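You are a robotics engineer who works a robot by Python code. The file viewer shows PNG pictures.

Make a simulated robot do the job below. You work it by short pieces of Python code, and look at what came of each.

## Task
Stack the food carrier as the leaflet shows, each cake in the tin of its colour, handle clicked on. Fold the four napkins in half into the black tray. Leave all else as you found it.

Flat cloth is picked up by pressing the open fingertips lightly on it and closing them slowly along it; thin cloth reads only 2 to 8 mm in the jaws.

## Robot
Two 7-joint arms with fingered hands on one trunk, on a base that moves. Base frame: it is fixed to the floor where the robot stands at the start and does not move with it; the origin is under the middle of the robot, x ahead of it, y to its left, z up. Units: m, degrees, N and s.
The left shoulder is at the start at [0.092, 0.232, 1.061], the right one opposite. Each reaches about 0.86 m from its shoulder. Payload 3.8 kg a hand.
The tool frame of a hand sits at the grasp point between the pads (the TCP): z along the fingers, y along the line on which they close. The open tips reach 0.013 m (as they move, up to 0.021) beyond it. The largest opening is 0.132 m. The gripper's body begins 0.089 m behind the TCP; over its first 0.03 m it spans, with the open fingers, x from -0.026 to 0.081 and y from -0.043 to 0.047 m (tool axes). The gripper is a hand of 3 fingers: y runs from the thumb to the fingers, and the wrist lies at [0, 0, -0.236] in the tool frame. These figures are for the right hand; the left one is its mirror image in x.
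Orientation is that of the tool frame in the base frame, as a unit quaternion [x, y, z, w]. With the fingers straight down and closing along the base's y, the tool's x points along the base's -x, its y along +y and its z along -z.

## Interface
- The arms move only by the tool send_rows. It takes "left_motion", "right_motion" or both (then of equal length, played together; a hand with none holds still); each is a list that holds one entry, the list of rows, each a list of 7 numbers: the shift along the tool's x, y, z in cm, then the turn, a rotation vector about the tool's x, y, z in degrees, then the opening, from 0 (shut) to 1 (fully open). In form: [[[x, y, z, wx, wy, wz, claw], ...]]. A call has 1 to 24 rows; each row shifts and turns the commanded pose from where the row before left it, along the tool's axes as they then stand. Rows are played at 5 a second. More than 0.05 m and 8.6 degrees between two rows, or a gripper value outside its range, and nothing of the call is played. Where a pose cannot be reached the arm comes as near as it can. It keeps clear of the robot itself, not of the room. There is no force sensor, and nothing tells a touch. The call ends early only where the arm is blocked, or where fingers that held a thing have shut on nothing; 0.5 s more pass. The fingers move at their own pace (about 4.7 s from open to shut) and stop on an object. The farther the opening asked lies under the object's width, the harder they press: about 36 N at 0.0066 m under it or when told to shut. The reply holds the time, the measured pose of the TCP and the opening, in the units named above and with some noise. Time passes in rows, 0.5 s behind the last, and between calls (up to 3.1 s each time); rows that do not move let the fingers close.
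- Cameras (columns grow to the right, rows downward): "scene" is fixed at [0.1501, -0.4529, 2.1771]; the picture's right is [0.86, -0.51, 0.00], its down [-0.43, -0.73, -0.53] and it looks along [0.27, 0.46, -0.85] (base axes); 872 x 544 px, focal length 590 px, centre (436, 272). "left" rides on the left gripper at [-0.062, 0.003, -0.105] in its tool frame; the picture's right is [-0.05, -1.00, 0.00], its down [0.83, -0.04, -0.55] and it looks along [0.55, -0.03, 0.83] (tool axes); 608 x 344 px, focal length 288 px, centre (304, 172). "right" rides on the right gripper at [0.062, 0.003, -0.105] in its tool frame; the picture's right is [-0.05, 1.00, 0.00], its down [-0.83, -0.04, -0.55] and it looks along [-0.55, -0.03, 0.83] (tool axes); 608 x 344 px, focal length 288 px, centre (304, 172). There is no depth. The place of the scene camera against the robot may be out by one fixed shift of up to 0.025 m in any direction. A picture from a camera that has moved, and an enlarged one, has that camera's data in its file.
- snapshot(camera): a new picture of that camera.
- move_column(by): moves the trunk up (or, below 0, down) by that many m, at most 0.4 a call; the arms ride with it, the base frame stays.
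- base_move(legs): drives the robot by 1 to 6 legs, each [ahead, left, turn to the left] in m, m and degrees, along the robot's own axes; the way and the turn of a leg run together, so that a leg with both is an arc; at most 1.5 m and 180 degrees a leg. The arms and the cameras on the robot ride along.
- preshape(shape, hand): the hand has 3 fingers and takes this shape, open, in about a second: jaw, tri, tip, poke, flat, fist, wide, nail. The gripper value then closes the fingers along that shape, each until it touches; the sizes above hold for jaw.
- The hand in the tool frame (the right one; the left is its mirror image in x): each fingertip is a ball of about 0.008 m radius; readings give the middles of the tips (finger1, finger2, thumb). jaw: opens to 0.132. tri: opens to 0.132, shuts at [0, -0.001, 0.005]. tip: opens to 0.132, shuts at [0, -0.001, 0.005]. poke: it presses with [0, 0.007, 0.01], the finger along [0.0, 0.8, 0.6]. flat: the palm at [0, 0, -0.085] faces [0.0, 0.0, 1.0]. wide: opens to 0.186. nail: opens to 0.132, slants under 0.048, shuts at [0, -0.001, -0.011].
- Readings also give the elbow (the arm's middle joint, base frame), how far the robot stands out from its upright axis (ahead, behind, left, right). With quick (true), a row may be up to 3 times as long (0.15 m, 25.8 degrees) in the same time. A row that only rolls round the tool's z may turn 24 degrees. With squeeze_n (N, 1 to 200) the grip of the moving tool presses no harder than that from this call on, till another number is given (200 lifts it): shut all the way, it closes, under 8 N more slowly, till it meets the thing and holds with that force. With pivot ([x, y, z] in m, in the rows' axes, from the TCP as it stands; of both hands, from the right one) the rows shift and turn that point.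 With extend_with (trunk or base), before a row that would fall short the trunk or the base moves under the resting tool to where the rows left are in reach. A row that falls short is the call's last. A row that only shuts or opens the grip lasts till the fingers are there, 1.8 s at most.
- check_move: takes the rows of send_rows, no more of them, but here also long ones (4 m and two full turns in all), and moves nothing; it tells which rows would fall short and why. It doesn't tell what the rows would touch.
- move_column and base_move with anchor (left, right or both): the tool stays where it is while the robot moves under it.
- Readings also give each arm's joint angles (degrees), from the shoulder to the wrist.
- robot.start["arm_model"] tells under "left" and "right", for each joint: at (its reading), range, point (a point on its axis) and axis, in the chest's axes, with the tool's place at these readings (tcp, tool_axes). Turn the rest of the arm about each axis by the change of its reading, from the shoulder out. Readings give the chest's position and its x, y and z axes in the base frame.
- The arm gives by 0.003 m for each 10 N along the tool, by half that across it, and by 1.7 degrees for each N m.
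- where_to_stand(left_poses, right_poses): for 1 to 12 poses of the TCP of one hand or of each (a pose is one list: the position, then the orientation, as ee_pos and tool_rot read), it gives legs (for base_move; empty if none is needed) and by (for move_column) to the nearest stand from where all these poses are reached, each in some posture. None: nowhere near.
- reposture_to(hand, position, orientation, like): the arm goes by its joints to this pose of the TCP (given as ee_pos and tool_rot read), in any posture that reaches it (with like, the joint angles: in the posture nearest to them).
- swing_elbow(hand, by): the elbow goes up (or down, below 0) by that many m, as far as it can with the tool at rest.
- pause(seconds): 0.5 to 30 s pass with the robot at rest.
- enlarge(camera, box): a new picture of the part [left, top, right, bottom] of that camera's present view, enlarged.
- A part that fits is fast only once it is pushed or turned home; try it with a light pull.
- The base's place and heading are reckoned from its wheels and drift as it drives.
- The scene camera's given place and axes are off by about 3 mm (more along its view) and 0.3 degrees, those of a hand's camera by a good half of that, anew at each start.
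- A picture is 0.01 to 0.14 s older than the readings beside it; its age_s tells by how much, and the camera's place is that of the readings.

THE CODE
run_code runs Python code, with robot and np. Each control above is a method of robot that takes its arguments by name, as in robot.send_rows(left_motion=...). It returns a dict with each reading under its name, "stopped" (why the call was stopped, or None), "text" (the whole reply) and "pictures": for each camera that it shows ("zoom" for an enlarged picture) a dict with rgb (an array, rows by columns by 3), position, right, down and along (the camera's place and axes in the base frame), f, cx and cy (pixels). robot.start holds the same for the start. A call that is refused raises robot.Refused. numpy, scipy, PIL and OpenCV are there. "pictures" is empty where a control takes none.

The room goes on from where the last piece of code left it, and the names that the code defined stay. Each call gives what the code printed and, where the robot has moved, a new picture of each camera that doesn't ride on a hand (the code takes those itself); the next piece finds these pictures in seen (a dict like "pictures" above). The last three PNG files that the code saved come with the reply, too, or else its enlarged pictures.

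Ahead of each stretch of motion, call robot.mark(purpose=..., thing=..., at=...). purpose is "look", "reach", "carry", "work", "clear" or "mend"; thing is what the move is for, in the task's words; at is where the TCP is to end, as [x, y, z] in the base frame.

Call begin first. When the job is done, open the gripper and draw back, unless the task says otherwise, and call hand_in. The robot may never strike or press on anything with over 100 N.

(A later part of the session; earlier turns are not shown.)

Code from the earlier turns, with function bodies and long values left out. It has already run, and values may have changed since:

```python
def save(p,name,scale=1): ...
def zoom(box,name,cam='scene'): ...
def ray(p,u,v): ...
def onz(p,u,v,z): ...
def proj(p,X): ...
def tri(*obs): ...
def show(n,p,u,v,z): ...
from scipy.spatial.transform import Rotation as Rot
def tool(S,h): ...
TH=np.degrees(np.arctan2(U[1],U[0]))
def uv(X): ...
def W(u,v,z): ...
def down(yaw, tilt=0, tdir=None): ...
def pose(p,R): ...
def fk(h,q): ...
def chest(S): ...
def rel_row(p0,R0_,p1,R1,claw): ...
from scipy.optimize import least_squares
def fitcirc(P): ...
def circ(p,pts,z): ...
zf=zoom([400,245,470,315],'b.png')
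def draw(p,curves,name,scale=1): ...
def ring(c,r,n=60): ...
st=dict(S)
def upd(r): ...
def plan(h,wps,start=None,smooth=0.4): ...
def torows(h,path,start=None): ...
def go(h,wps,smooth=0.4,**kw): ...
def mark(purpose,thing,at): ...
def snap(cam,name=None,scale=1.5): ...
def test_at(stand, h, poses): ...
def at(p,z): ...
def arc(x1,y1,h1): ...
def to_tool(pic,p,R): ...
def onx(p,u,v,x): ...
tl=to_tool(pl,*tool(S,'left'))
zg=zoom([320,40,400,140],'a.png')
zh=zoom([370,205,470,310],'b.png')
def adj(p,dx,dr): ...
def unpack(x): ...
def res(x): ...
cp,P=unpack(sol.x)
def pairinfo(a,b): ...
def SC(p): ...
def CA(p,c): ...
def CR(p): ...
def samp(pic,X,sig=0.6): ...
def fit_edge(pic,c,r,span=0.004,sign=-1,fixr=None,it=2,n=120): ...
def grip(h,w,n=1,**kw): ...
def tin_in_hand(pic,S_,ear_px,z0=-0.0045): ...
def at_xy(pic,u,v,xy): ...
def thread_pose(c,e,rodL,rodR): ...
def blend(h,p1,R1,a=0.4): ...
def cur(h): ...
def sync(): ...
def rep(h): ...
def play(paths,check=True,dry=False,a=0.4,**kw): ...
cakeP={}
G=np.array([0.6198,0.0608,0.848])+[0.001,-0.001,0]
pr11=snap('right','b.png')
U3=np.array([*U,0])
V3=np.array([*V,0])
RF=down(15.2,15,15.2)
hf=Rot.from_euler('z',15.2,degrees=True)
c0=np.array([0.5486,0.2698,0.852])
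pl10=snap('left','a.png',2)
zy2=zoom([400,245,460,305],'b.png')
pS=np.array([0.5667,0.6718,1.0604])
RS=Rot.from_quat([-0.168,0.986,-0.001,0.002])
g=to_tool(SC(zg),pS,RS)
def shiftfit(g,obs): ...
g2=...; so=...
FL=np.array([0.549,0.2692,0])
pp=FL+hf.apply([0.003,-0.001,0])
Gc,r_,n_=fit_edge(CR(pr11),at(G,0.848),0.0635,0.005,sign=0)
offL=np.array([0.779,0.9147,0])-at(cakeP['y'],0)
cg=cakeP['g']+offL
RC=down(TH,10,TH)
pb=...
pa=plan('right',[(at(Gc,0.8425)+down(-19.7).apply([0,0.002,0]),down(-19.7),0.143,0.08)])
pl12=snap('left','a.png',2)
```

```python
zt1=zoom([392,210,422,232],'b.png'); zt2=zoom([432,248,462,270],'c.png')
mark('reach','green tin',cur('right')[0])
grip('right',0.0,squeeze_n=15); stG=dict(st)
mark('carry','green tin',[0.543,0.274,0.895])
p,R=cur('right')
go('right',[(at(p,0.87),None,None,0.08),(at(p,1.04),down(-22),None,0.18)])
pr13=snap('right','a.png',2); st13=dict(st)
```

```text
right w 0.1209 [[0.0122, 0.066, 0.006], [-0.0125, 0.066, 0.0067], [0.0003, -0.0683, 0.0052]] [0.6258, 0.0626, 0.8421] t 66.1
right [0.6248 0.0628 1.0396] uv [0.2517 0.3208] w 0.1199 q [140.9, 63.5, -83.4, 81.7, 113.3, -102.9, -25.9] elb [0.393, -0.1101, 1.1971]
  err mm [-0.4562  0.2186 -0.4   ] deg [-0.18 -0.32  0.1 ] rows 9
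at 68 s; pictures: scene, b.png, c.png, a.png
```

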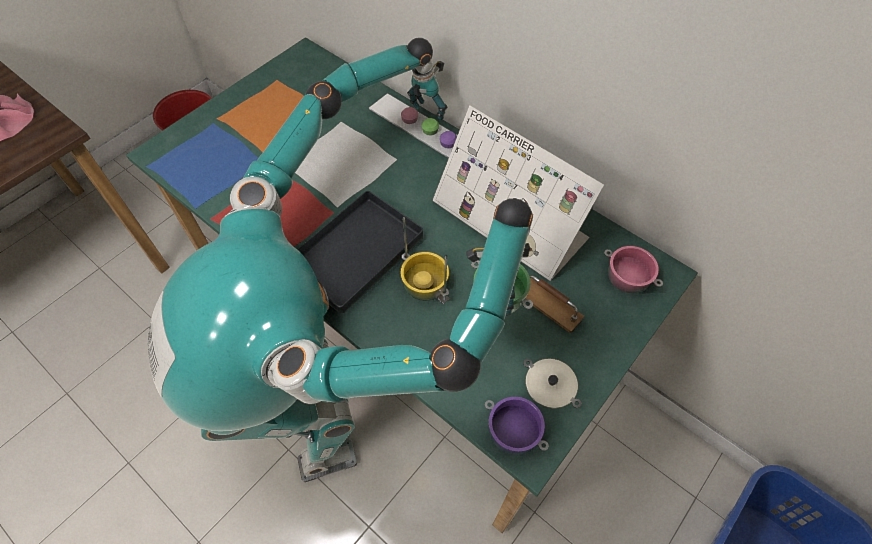

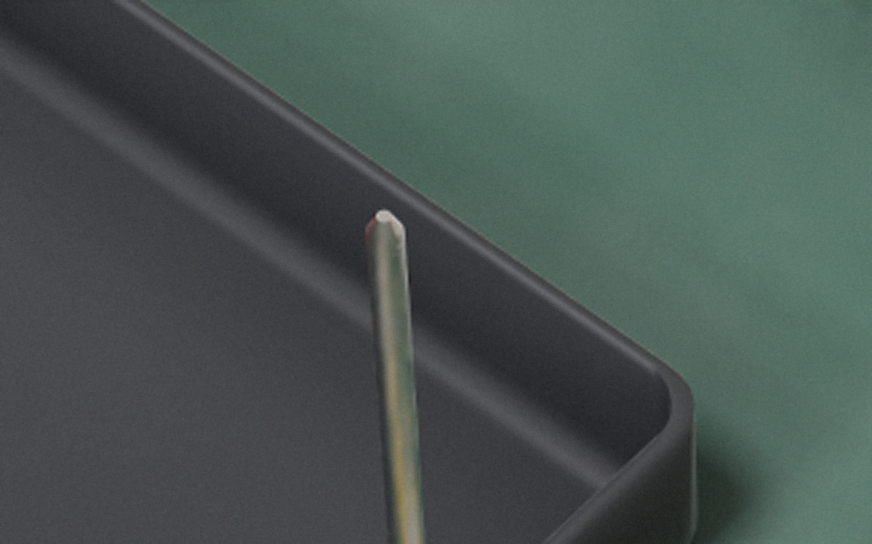

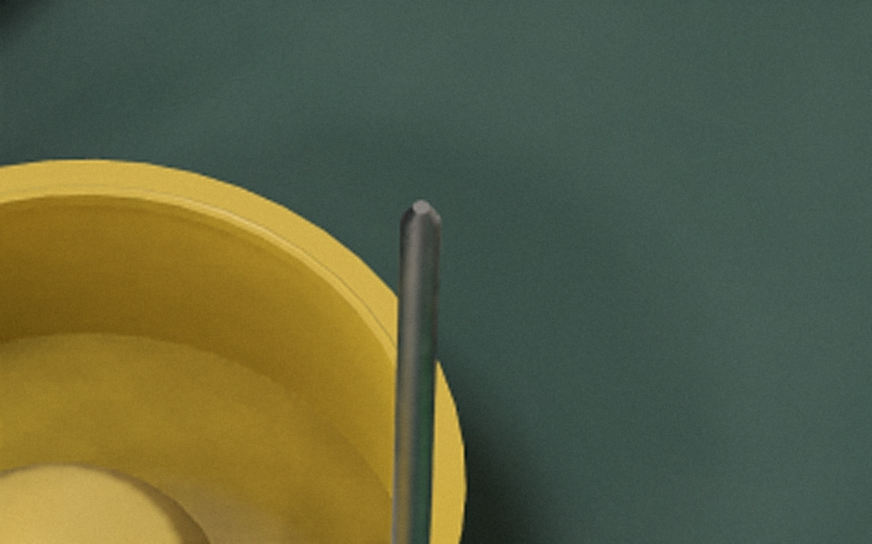

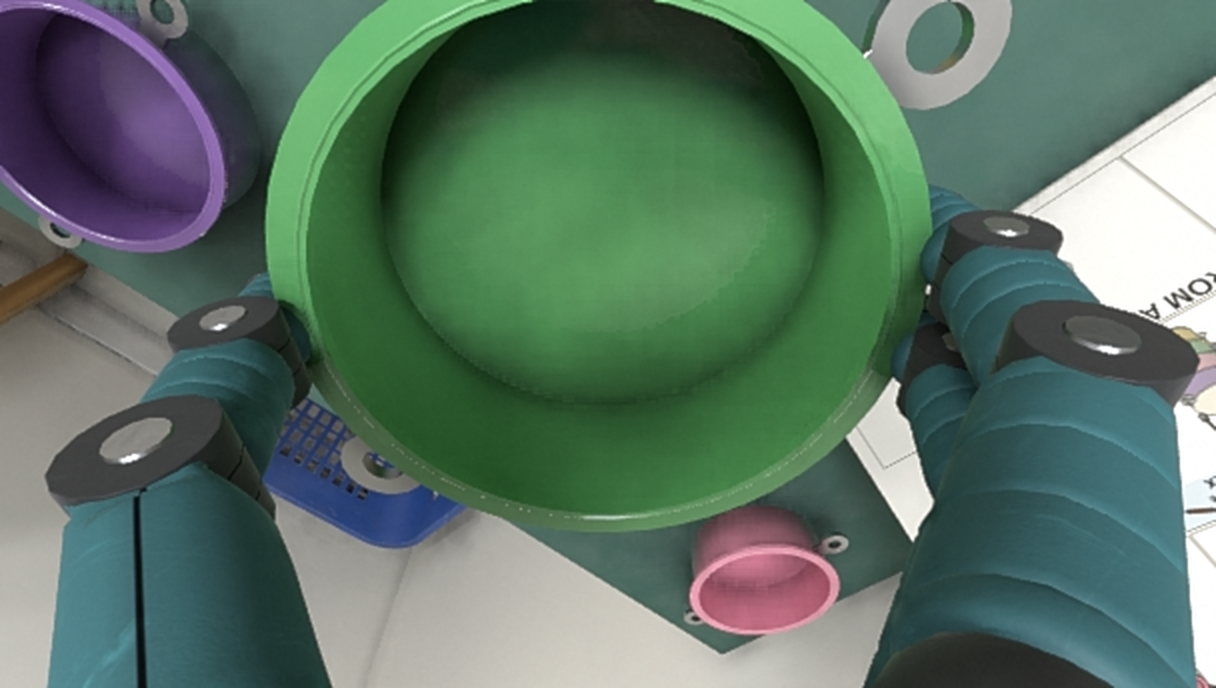

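```python
t13,c13,e13=tin_in_hand(pr13,st13,(940/2,36/2),z0=-0.006)
ZT=1.0135
oldL=onz(SC(zh),364,72,ZT); oldR=onz(SC(zf),554,77,ZT)
newL=onz(SC(zt1),384,217,ZT); newR=onz(SC(zt2),421,208,ZT)
print(oldL,oldR,pairinfo(oldL,oldR)); print(newL,newR,pairinfo(newL,newR))
dS=(np.array([0.5311,0.3418,ZT])+[0.5696,0.1958,ZT]-oldL-oldR)/2; print('scene->right told',dS)
rodL=newL+dS; rodR=newR+dS
pT,RT,yw=thread_pose(c13,e13,rodL,rodR); RT=down(yw-0.2); print(pT,yw)
p,R=cur('right')
go('right',[(at(p+(pT-p)*0.15,1.075),RT,None,0.15),(at(pT,1.075),RT,None,0.18),(at(pT,1.03),RT,None,0.06)])
pr14=snap('right','a.png',2); st14=dict(st)
zq=zoom([420,0,520,70],'c.png','right')
```

```text
rim [ 0.0008 -0.0028 -0.0064] 0.06351 78 ear [0.0479 0.0564 0.0031] dist 0.0756371285824858 ang 38.487977348797294
[0.5302 0.3431 1.0135] [0.5685 0.1977 1.0135] (array([0.5494, 0.2704, 1.0135]), np.float64(0.1503), np.float64(14.77))
[0.5272 0.3496 1.0135] [0.56   0.2024 1.0135] (array([0.5436, 0.276 , 1.0135]), np.float64(0.1508), np.float64(12.56))
scene->right told [ 0.001  -0.0016  0.    ]
[0.5466 0.2766 1.0135] -25.92797734879729
right [0.5474 0.277  1.0296] uv [0.249  0.5485] w 0.1188 q [148.0, 42.3, -81.5, 90.0, 120.8, -94.8, 8.2] elb [0.4319, 0.004, 1.2261]
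  err mm [ 0.8095  0.4197 -0.4   ] deg [-0.11  0.03  0.11] rows 13
at 71 s; pictures: scene, a.png, c.png
```

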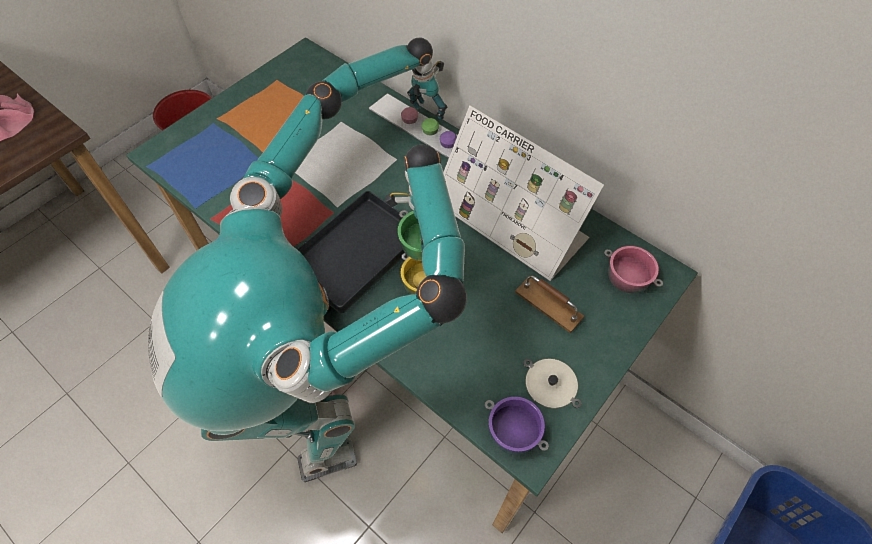

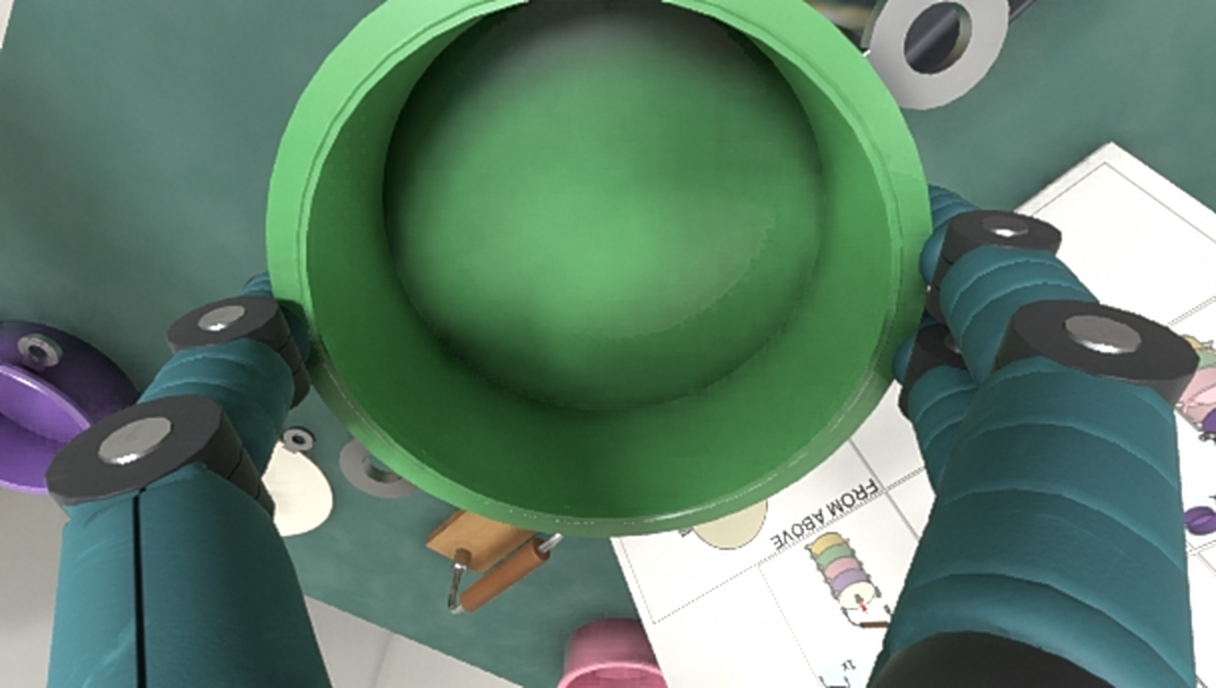

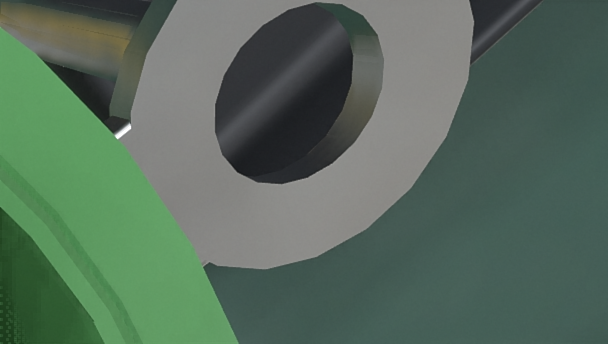

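```python
p14,R14=tool(st14,'right')
E=onz(CR(zq),299,93,(p14+R14.apply(e13))[2]-0.001); print('ear',E,'rod',rodL,'far ear',p14+R14.apply(2*at(c13,e13[2])-e13),rodR)
for z in (1.024,1.026): print('far ear seen',onz(CR(pr14),382/2,468/2,z+0.002))
draw(CR(zq),[np.array([at(rodL,z) for z in (0.95,1.012)]),ring(at(rodL,1.0125),0.0013),ring(at(rodL,1.005),0.003),ring(at(rodL,0.985),0.003),ring(E,0.0055)],'a.png',1.5)
zo=zoom([385,200,430,240],'b.png')
print(proj(SC(zo),newL))
```

```text
ear [0.5294 0.3487 1.0254] rod [0.5282 0.348  1.0135] far ear [0.5617 0.201  1.0267] [0.561  0.2008 1.0135]
far ear seen [0.5615 0.1994 1.026 ]
far ear seen [0.5603 0.2014 1.028 ]
[385.1282 238.3487]
at 71 s; pictures: a.png, b.png
```

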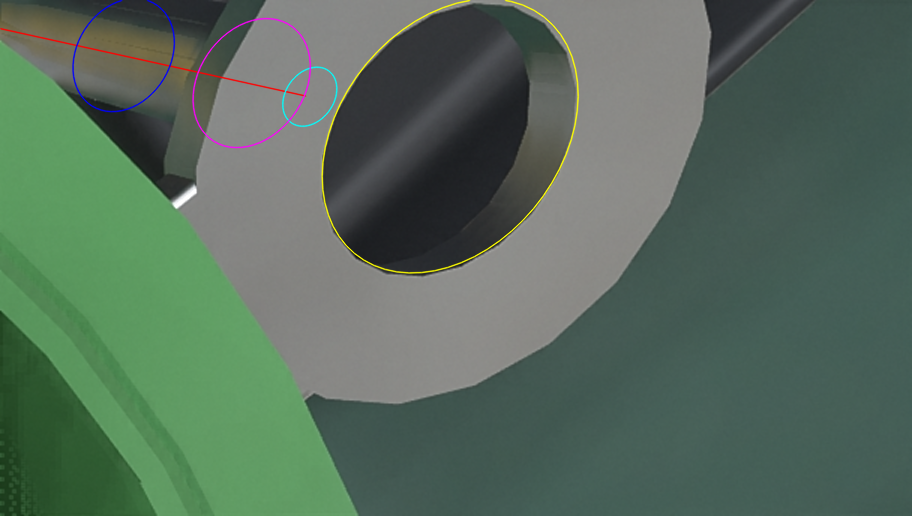

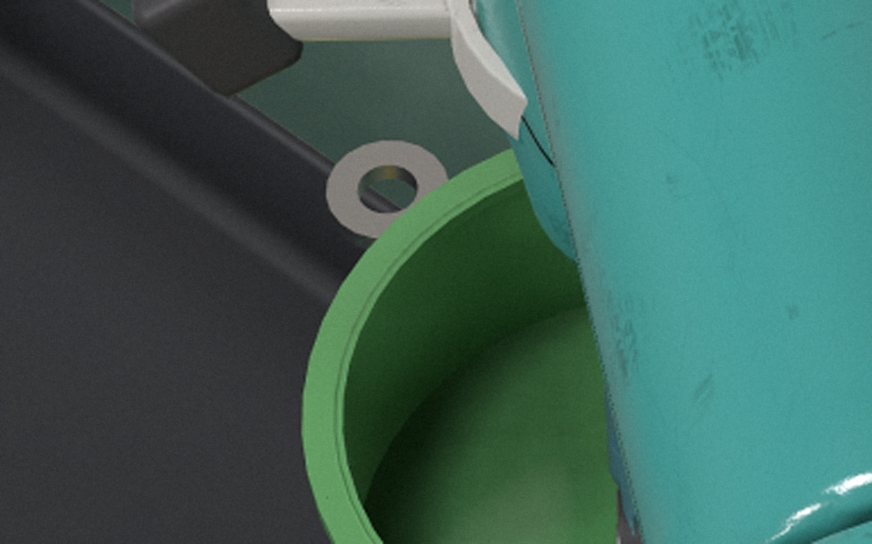

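```python
pT2=p14+[-0.0009,-0.0004,0]
mark('carry','green tin',at(pT2,0.894))
go('right',[(at(pT2,0.995),RT,None,0.035)])
pr15=snap('right','a.png',2)
```

```text
right [0.5468 0.2769 0.9942] uv [0.2484 0.5486] w 0.1188 q [145.3, 42.7, -83.5, 94.2, 118.6, -90.5, 9.8] elb [0.4388, -0.0008, 1.2139]
  err mm [ 0.3  0.3 -0.8] deg [-0.09  0.14  0.  ] rows 7
at 73 s; pictures: scene, a.png
```

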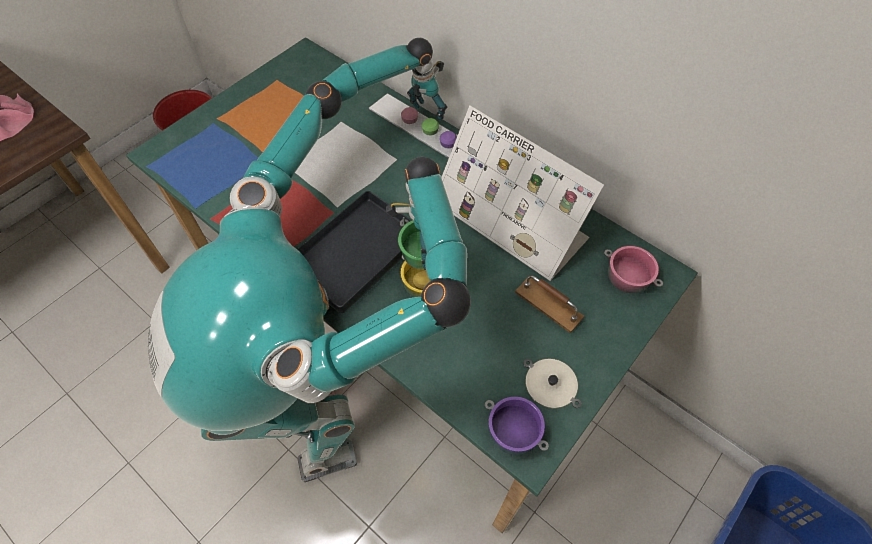

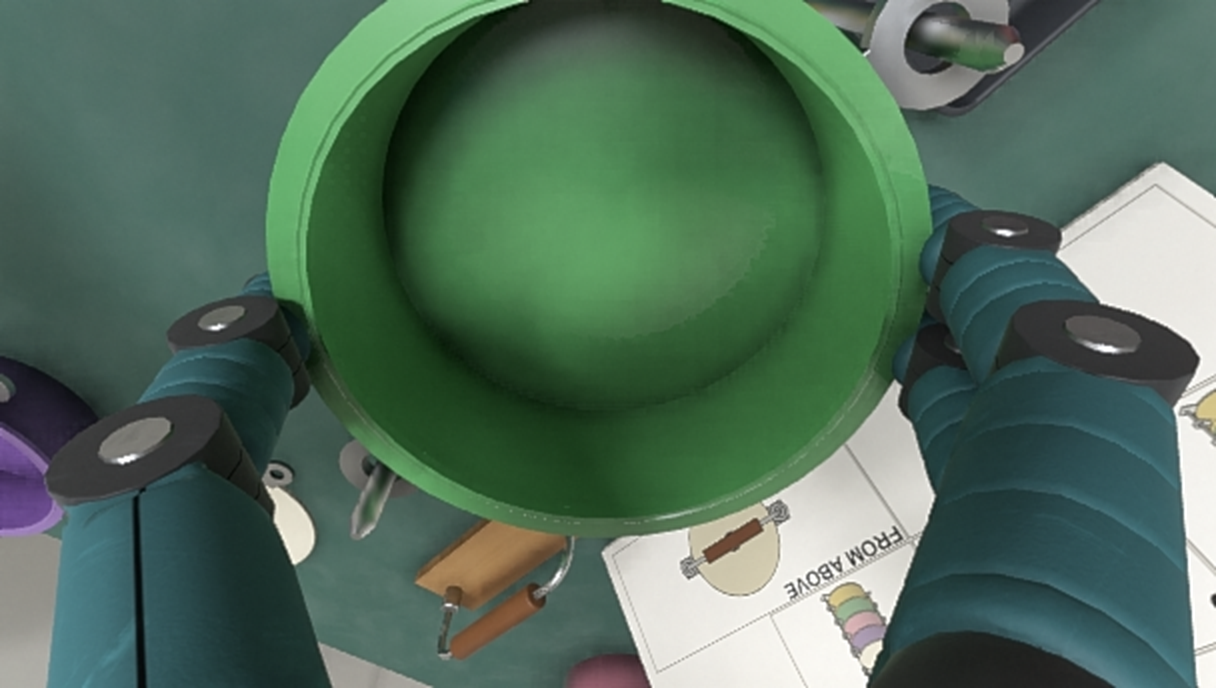

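```python
go('right',[(at(pT2,0.91),RT,None,0.09),(at(pT2,0.894),RT,None,0.035)])
pr16=snap('right','a.png',1.5)
mark('clear','green tin',at(pT2,1.06))
grip('right',0.143)
pr17=snap('right','b.png',1.5)
t,_=None,None
for pic in (pr16,pr17):
    for z in (0.898,0.901): print(fit_edge(CR(pic),at((rodL+rodR)/2,z),0.0635,0.004,sign=0))
```

```text
right [0.5466 0.2772 0.8938] uv [0.2483 0.549 ] w 0.1188 q [137.4, 41.4, -88.4, 101.4, 109.9, -80.6, 14.1] elb [0.458, -0.0061, 1.1689]
  err mm [ 0.1  0.6 -0.2] deg [0.03 0.11 0.  ] rows 9
right w 0.1414 [[0.012, 0.0794, 0.0022], [-0.0122, 0.0793, 0.0021], [0.0002, -0.0806, 0.0009]] [0.5466, 0.2772, 0.8943] t 77.3
(array([0.5471, 0.2738, 0.898 ]), 0.06553, 78)
(array([0.5455, 0.2747, 0.901 ]), 0.06357, 79)
(array([0.5451, 0.2743, 0.898 ]), 0.0642, 87)
(array([0.5436, 0.2752, 0.901 ]), 0.0623, 86)
at 77 s; pictures: scene, a.png, b.png
```

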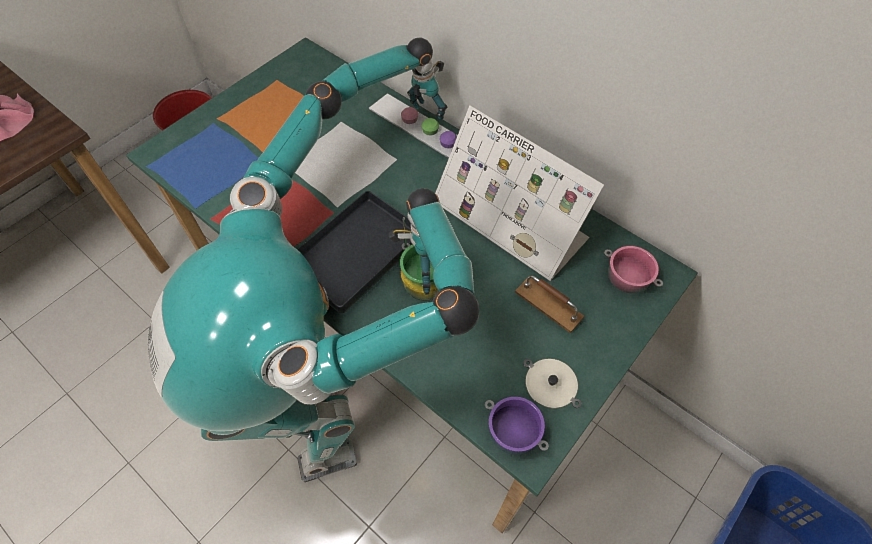

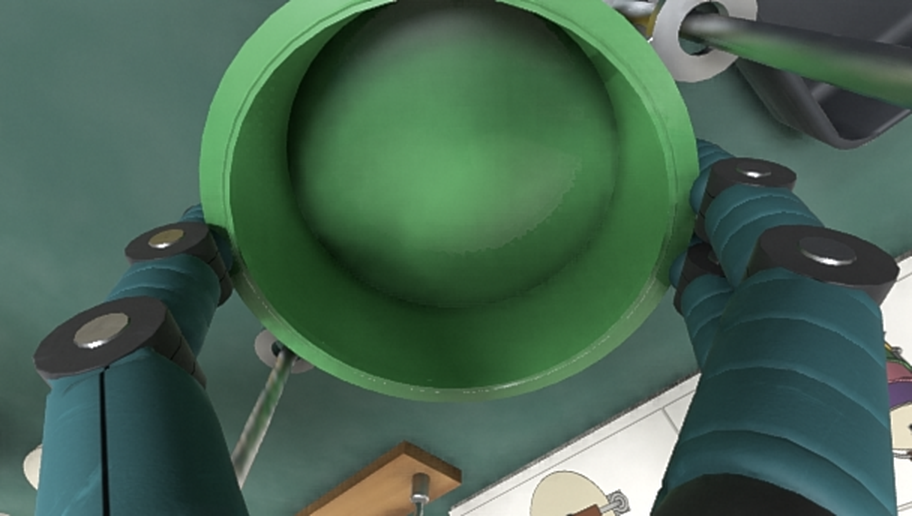

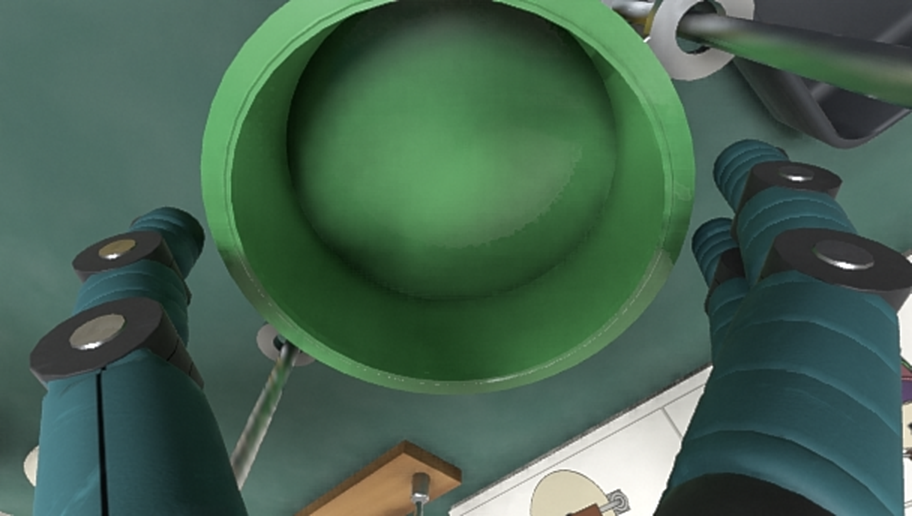

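```python
cgc,r_,n_=fit_edge(pl12,at(cg,0.828),0.0277,0.004,sign=0); print(cgc,r_,n_)
cpk,r_,n_=fit_edge(pl12,at(cakeP['p']+offL,0.828),0.0277,0.004,sign=0); print(cpk,r_,n_)
gp=at(cgc,0.8255)-RC.apply([0,0,0.005])+V3*0.0005
def robot_pt(a,l,z):
    x,y,h=st['robot x, y, heading']; return np.array([x,y,0])+Rot.from_euler('z',h,degrees=True).apply([a,l,z])
mark('reach','green cake',gp)
wait=robot_pt(0.36,-0.42,1.0); print(wait,uv(wait))
pa=plan('right',[(at(pT2,0.93),RT,0.143,0.1),(at(pT2,1.06),RT,0.146,0.2),(at(pT2*0.5+wait*0.5,1.06),down(-50),0.146,0.22),(wait,down(-71),0.146,0.22)])
pb=plan('left',[(gp+[0,0,0.025],RC,0.068,0.1),(gp,RC,0.066,0.05)])
play({'right':pa,'left':pb},a=0.6)
pl13=snap('left','a.png',1.5)
grip('left',0.0,squeeze_n=2.5)
pl14=snap('left','b.png',1.5); stl14=dict(st)
zv3=zoom([385,200,475,310],'c.png')
```

```text
[0.8368 0.7542 0.828 ] 0.02762 115
[0.8046 0.8305 0.828 ] 0.02745 58
[ 0.3997 -0.1497  1.    ] [-0.0307  0.1941]
right [ 0.3978 -0.1495  1.0009] uv [-0.0324  0.1949] w 0.1433 q [144.2, 118.2, -87.6, 118.5, 113.5, -108.9, 5.9] elb [0.1341, -0.241, 1.1298]
  err mm [-1.8658  0.1981  0.9   ] deg [-0.16 -0.03 -0.2 ] rows 18
left [0.8356 0.7547 0.8306] uv [0.6782 0.905 ] w 0.0658 q [114.2, 74.9, -96.9, 44.4, -72.7, 73.3, -68.6] elb [0.4991, 0.7199, 1.09]
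  err mm [-0.173   0.3289  0.176 ] deg [ 0.07 -0.23  0.23] rows 18
left w 0.0481 [[-0.0119, 0.0342, 0.0064], [0.0119, 0.0304, 0.0059], [-0.0002, -0.0332, 0.0041]] [0.8355, 0.7547, 0.8306] t 83.0
at 83 s; pictures: scene, a.png, b.png, c.png
```

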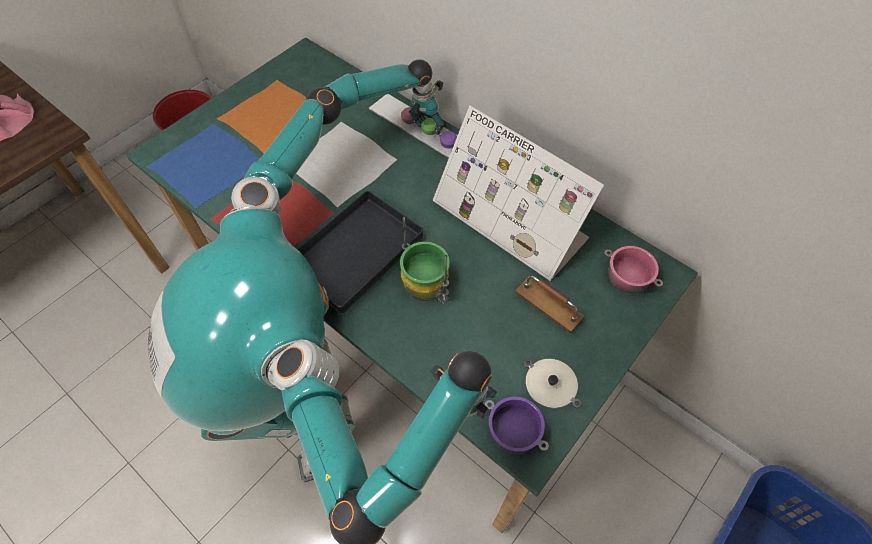

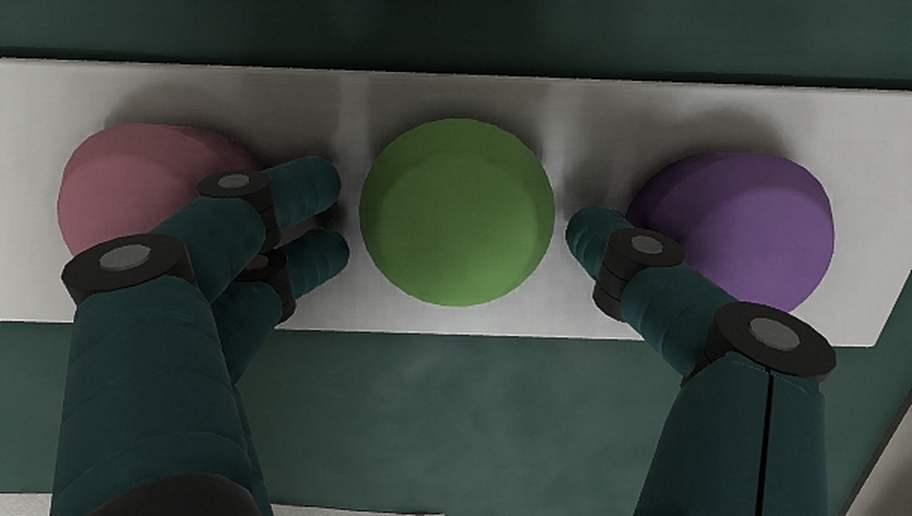

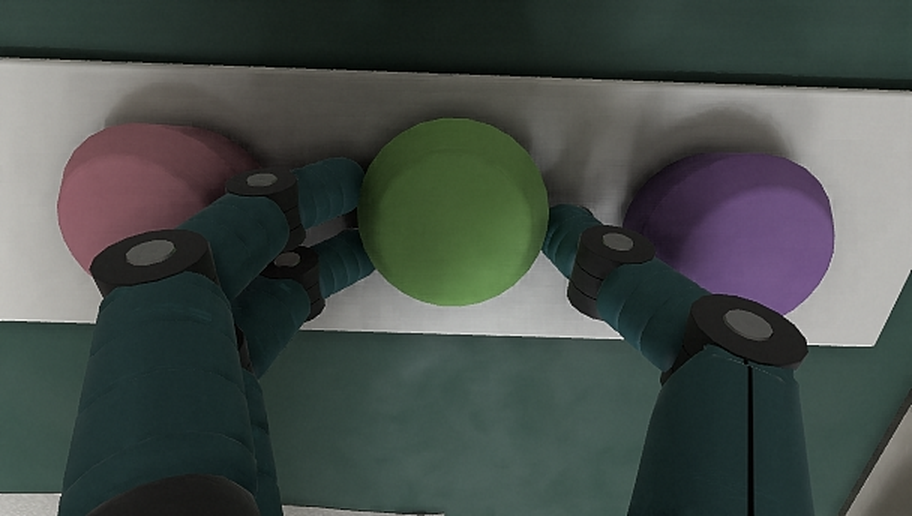

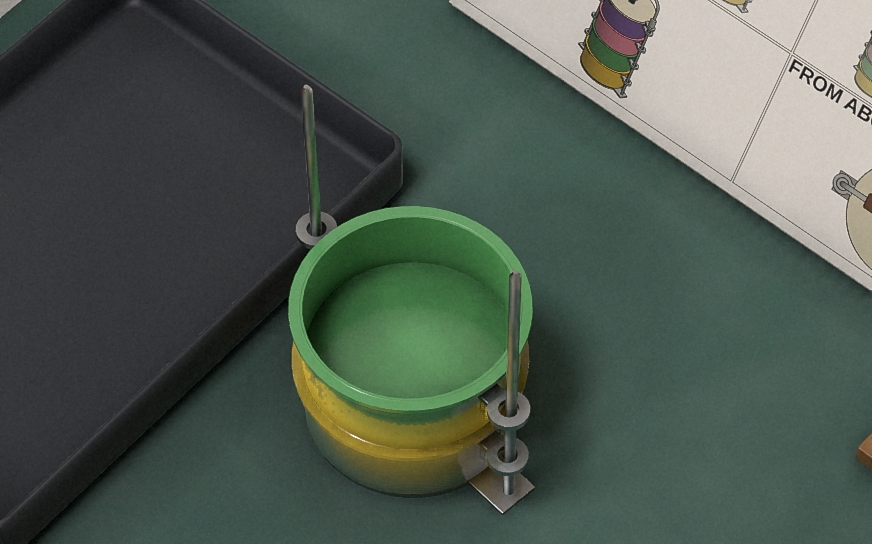

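```python
cs,r_,n_=fit_edge(SC(zv3),[0.5436,0.276,0.899],0.0635,0.004,sign=0); print(cs,r_,n_)
FL=at(cs,0)+[0.003,-0.004,0]; yF=12.6; hf=Rot.from_euler('z',yF,degrees=True); RF=down(yF,10,yF)
mark('carry','green cake',at(FL,0.894))
p,R=cur('left')
go('left',[(p+[0,0,0.03],RC,None,0.1),(W(0.60,0.90,0.93),RC,None,0.22),(W(0.32,0.76,1.06),RF,None,0.23),(at(FL,1.06),RF,None,0.2)],smooth=0.6)
go('left',[(at(FL,0.935),RF,None,0.14)])
pl15=snap('left','a.png',2); print(st['left_fingertips'])
print(fit_edge(pl15,at(FL,0.899),0.0635,0.005,sign=0))
```

```text
[0.5432 0.2766 0.899 ] 0.06341 111
left [0.5462 0.2726 1.0601] uv [0.2465 0.5448] w 0.0468 q [154.5, 49.9, -84.4, 99.0, -62.0, 95.8, 12.7] elb [0.4889, 0.5601, 1.258]
  err mm [-0.0489  0.0137  0.1   ] deg [ 0.18  0.1  -0.26] rows 20
left [0.5468 0.2733 0.9355] uv [0.2472 0.5452] w 0.0468 q [144.9, 49.2, -90.5, 111.7, -73.2, 82.8, 21.5] elb [0.5192, 0.5591, 1.211]
  err mm [0.5511 0.7137 0.5   ] deg [ 0.07 -0.04 -0.14] rows 7
[[-0.012, 0.0304, 0.0049], [0.0127, 0.0291, 0.0047], [0.0001, -0.0315, 0.0044]]
(array([0.5467, 0.2717, 0.899 ]), 0.06379, 75)
at 89 s; pictures: scene, a.png
```

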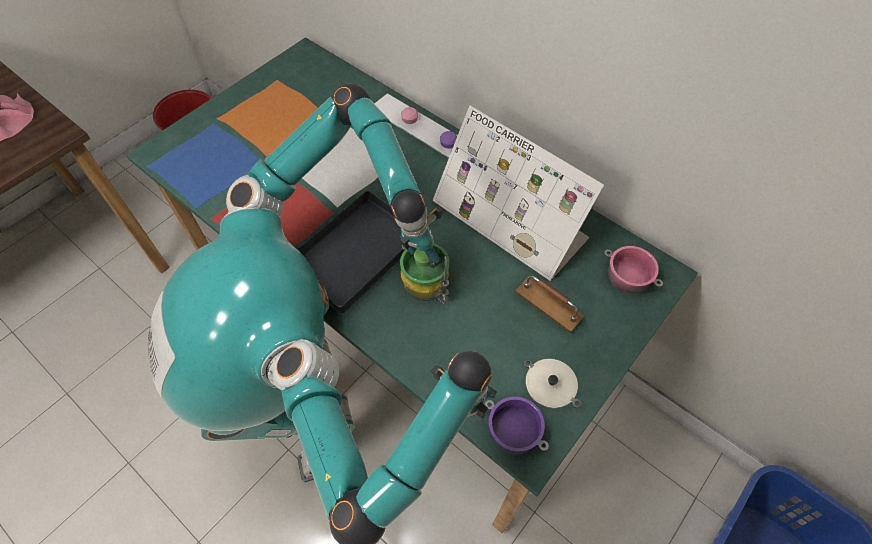

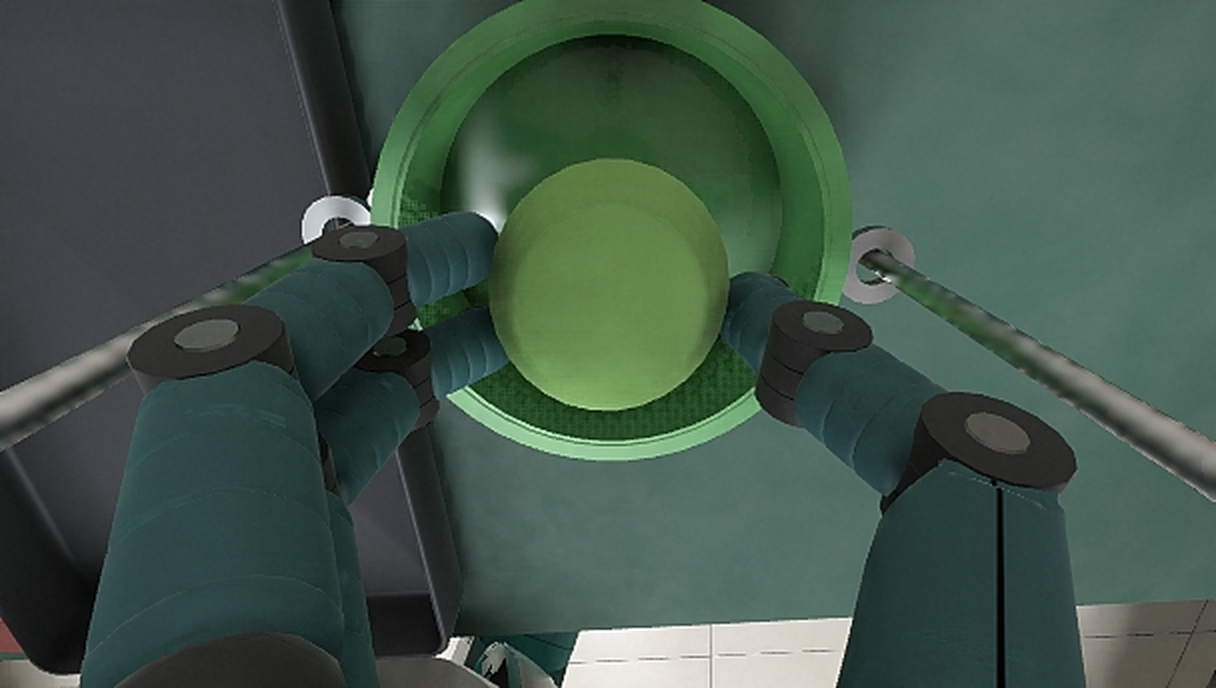

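```python
FL=np.array([0.5469,0.2719,0]); pp=FL+hf.apply([0.003,-0.0005,0])
go('left',[(at(pp,0.892),RF,None,0.06)])
mark('clear','green cake',at(pp,1.05))
if abs(st['left_ee_pos'][2]-0.892)<0.002: grip('left',0.058)
pl16=snap('left','a.png',2)
print(fit_edge(pl16,at(FL,0.899),0.0635,0.005,sign=0))
```

```text
left [0.5494 0.2719 0.8924] uv [0.2492 0.543 ] w 0.0468 q [140.9, 47.8, -92.7, 113.3, -78.4, 79.4, 24.1] elb [0.5298, 0.5539, 1.1899]
  err mm [-0.5368 -0.1665  0.4   ] deg [ 0.06 -0.04 -0.03] rows 6
left w 0.0554 [[-0.0121, 0.0365, 0.0045], [0.012, 0.0327, 0.005], [0.0, -0.0367, 0.0036]] [0.5499, 0.2712, 0.8941] t 93.0
(array([0.5462, 0.2734, 0.899 ]), 0.06406, 74)
at 93 s; pictures: scene, a.png
```

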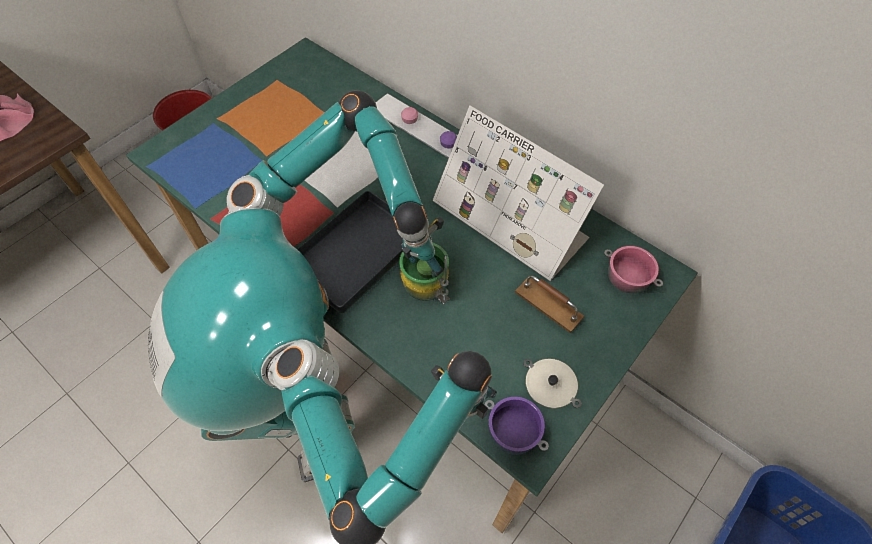

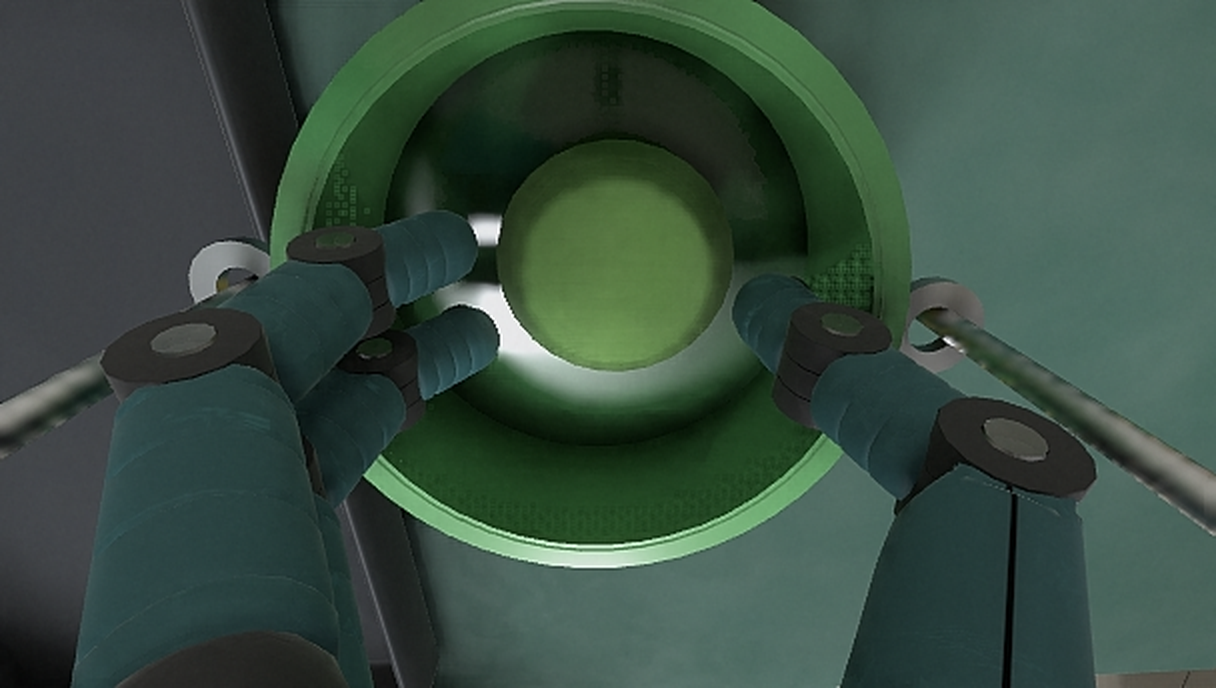

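```python
blend('left',at(pp,0.892),RF,0)
waitL=robot_pt(0.40,0.33,1.04)
go('left',[(at(pp,0.915),RF,0.056,0.07),(at(pp,1.05),RF,0.056,0.2),(waitL,RC,0.068,0.22)])
B=[*W(-0.15,0.43,0)[:2],TH+25]
Pk=np.array([1.0346,0.0146,0.848])
print(test_at(B,'right',[(at(Pk,0.92),down(-17)),(at(Pk,0.842),down(-17)),(at(Pk,0.92),down(-17)),(W(0.35,0.17,1.0),down(-17))]))
mark('reach','pink tin',at(Pk,0.843))
r=upd(robot.base_move(legs=[arc(*B)])); sync(); print(st['robot x, y, heading'],B); rep('left'); rep('right')
pr18=snap('right','a.png',1.5)
```

```text
left [0.5493 0.5866 1.0404] uv [0.3526 0.8403] w 0.0671 q [148.2, 104.2, -82.8, 122.3, -66.8, 106.0, -10.9] elb [0.362, 0.81, 1.167]
  err mm [-0.7835  0.4485  0.4   ] deg [-0.09  0.09  0.11] rows 15
every row is in reach
[0.2126, 0.0298, 44.2] [np.float64(0.2094977390209573), np.float64(0.03390487704170997), np.float64(44.18926399312416)]
left [0.2631 0.543  1.0401] uv [0.068  0.8932] w 0.0671 q [148.2, 104.1, -82.8, 122.3, -66.8, 106.0, -10.7] elb [-0.0279, 0.5281, 1.1671]
right [ 0.7577 -0.0221  1.001 ] uv [0.3493 0.1969] w 0.1433 q [144.1, 118.2, -87.7, 118.6, 113.4, -108.7, 6.0] elb [0.671, -0.288, 1.131]
at 100 s; pictures: scene, a.png
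```

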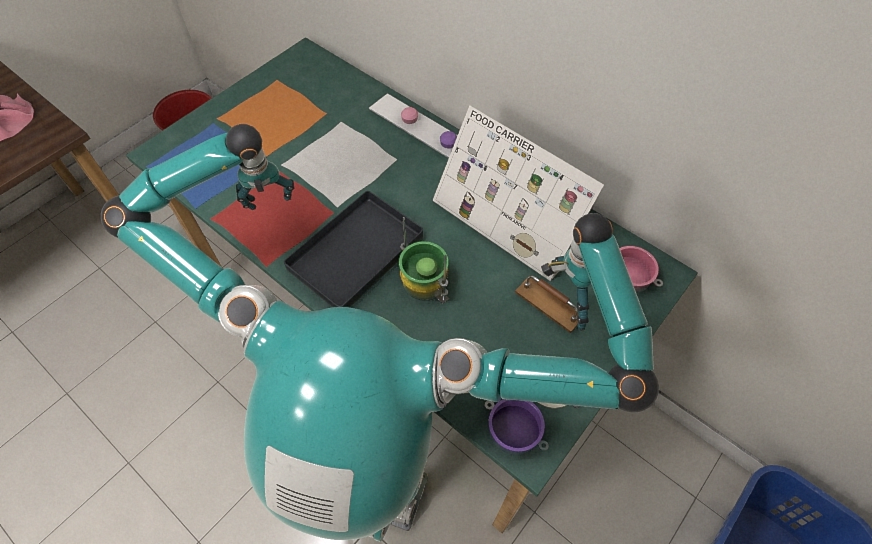

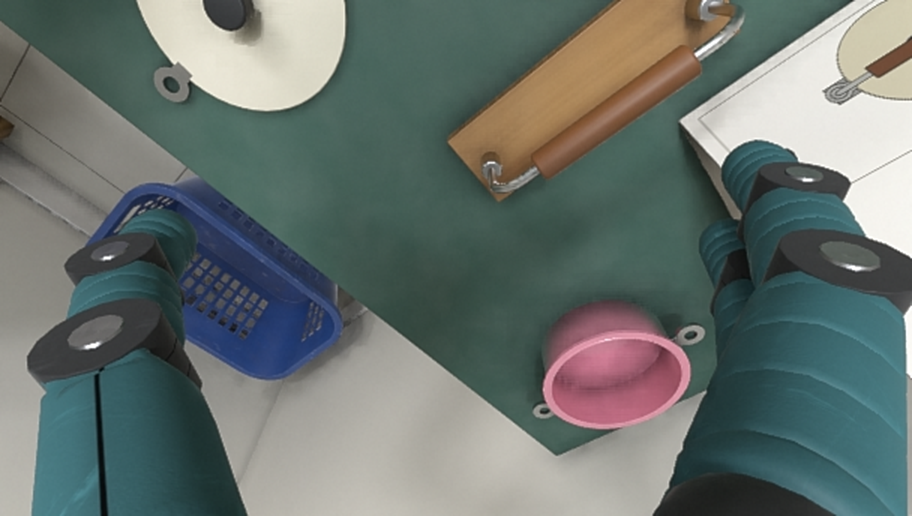

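```python
eL=onz(CR(pr18),690/1.5,335/1.5,0.8385); eR=onz(CR(pr18),543/1.5,411/1.5,0.8385); m,d,yp=pairinfo(eL,eR); print(m,d,yp)
Pc,r_,n_=fit_edge(CR(pr18),at(m,0.848),0.0635,0.006,sign=0); print(Pc,r_,n_, 'lidR',onz(CR(pr18),171/1.5,84/1.5,0.8039),P['lidR'])
go('right',[(at(Pc,0.95)-U3*0.04,down(-17),0.148,0.2),(at(Pc,0.89),None,0.148,0.14)])
pr19=snap('right','a.png',2)
Pc2,r_,n_=fit_edge(CR(pr19),at(Pc,0.848),0.0635,0.006,sign=0); print(Pc2,r_,n_)
```

```text
[1.0338 0.0167 0.8385] 0.1503 20.76
[1.035  0.0175 0.848 ] 0.06322 80 lidR [ 0.689  -0.2017  0.8039] [ 0.6868 -0.2026  0.8039]
right [1.0351 0.017  0.8895] uv [0.6242 0.1427] w 0.1479 q [119.6, 79.8, -97.7, 38.5, 109.8, -90.6, -45.4] elb [0.7591, -0.096, 1.1132]
  err mm [ 0.1363 -0.4862 -0.5   ] deg [-0.23  0.03  0.09] rows 11
[1.0372 0.0181 0.848 ] 0.06352 97
at 103 s; pictures: scene, a.png
```

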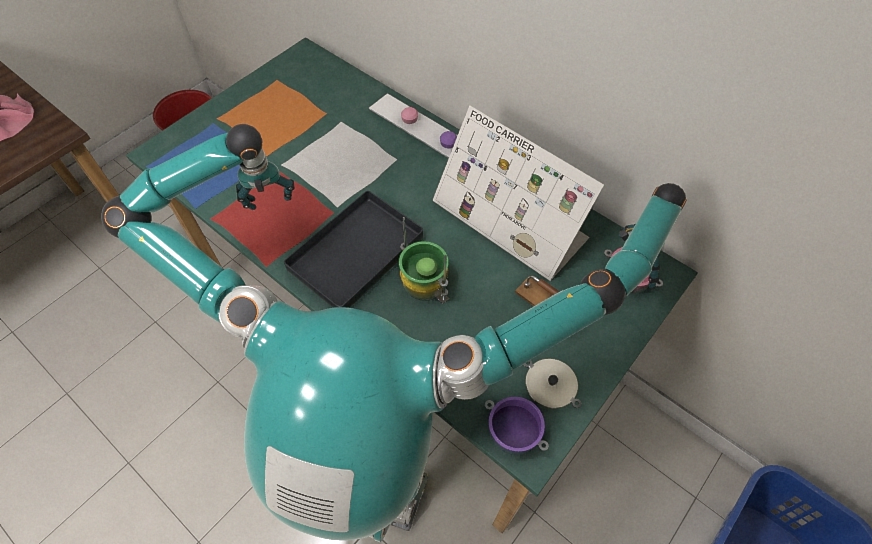

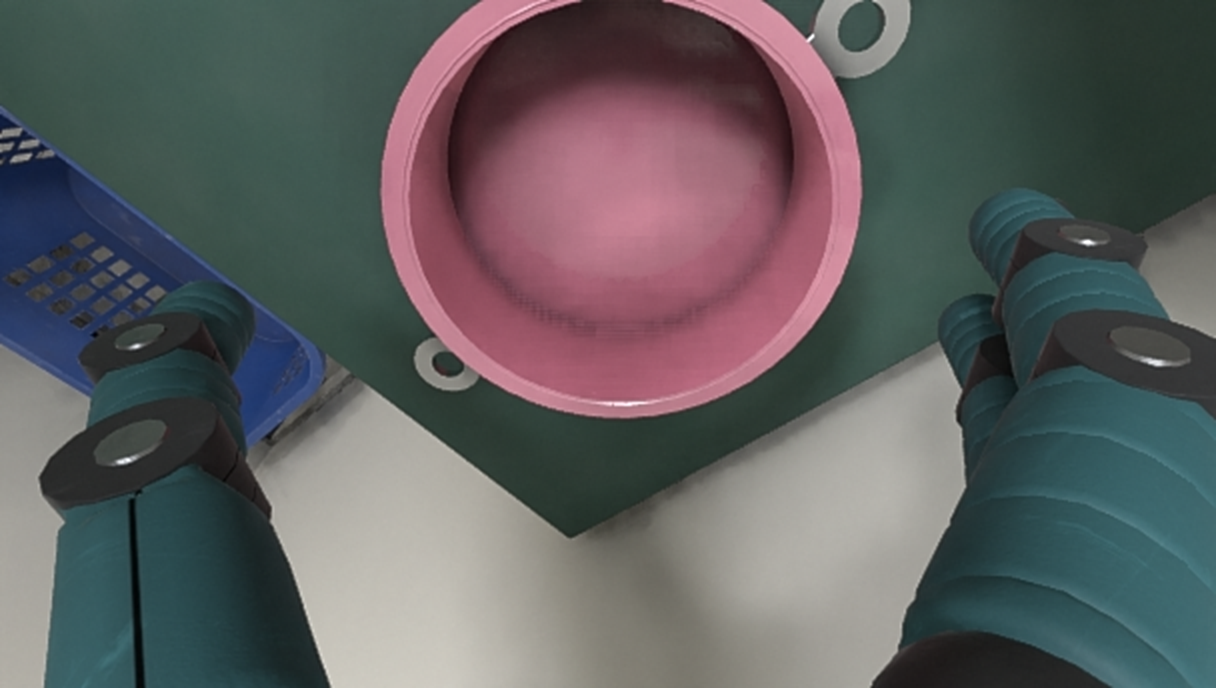

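```python
RP=down(-17)
go('right',[(at(Pc2,0.843)+RP.apply([0,0.002,0]),RP,0.143,0.08)])
grip('right',0.0,squeeze_n=15); stP=dict(st)
assert 0.11<st['right_width']<0.128
mark('carry','pink tin',[0.546,0.277,0.942])
p,R=cur('right')
go('right',[(at(p,0.875),None,None,0.08),(at(p,0.93)-U3*0.04,None,None,0.18),(robot_pt(0.42,-0.33,1.02),down(20),None,0.2)])
pr20=snap('right','a.png',1.5)
```

```text
right [1.0384 0.0199 0.8428] uv [0.6282 0.1443] w 0.1459 q [113.2, 79.3, -95.9, 39.8, 111.3, -85.2, -44.8] elb [0.763, -0.097, 1.0929]
  err mm [ 0.5993 -0.1489 -0.2   ] deg [ 0.21 -0.15 -0.02] rows 5
right w 0.1173 [[0.0121, 0.0648, 0.0049], [-0.0118, 0.0653, 0.005], [0.0001, -0.0684, 0.0051]] [1.0383, 0.0196, 0.8427] t 106.4
right [0.7437 0.0851 1.0198] uv [0.3713 0.3028] w 0.1173 q [144.4, 99.4, -87.4, 112.4, 116.3, -104.1, -20.2] elb [0.7159, -0.2011, 1.1701]
  err mm [-0.2669 -0.7288 -0.2   ] deg [ 0.17 -0.32  0.15] rows 13
at 109 s; pictures: scene, a.png
```

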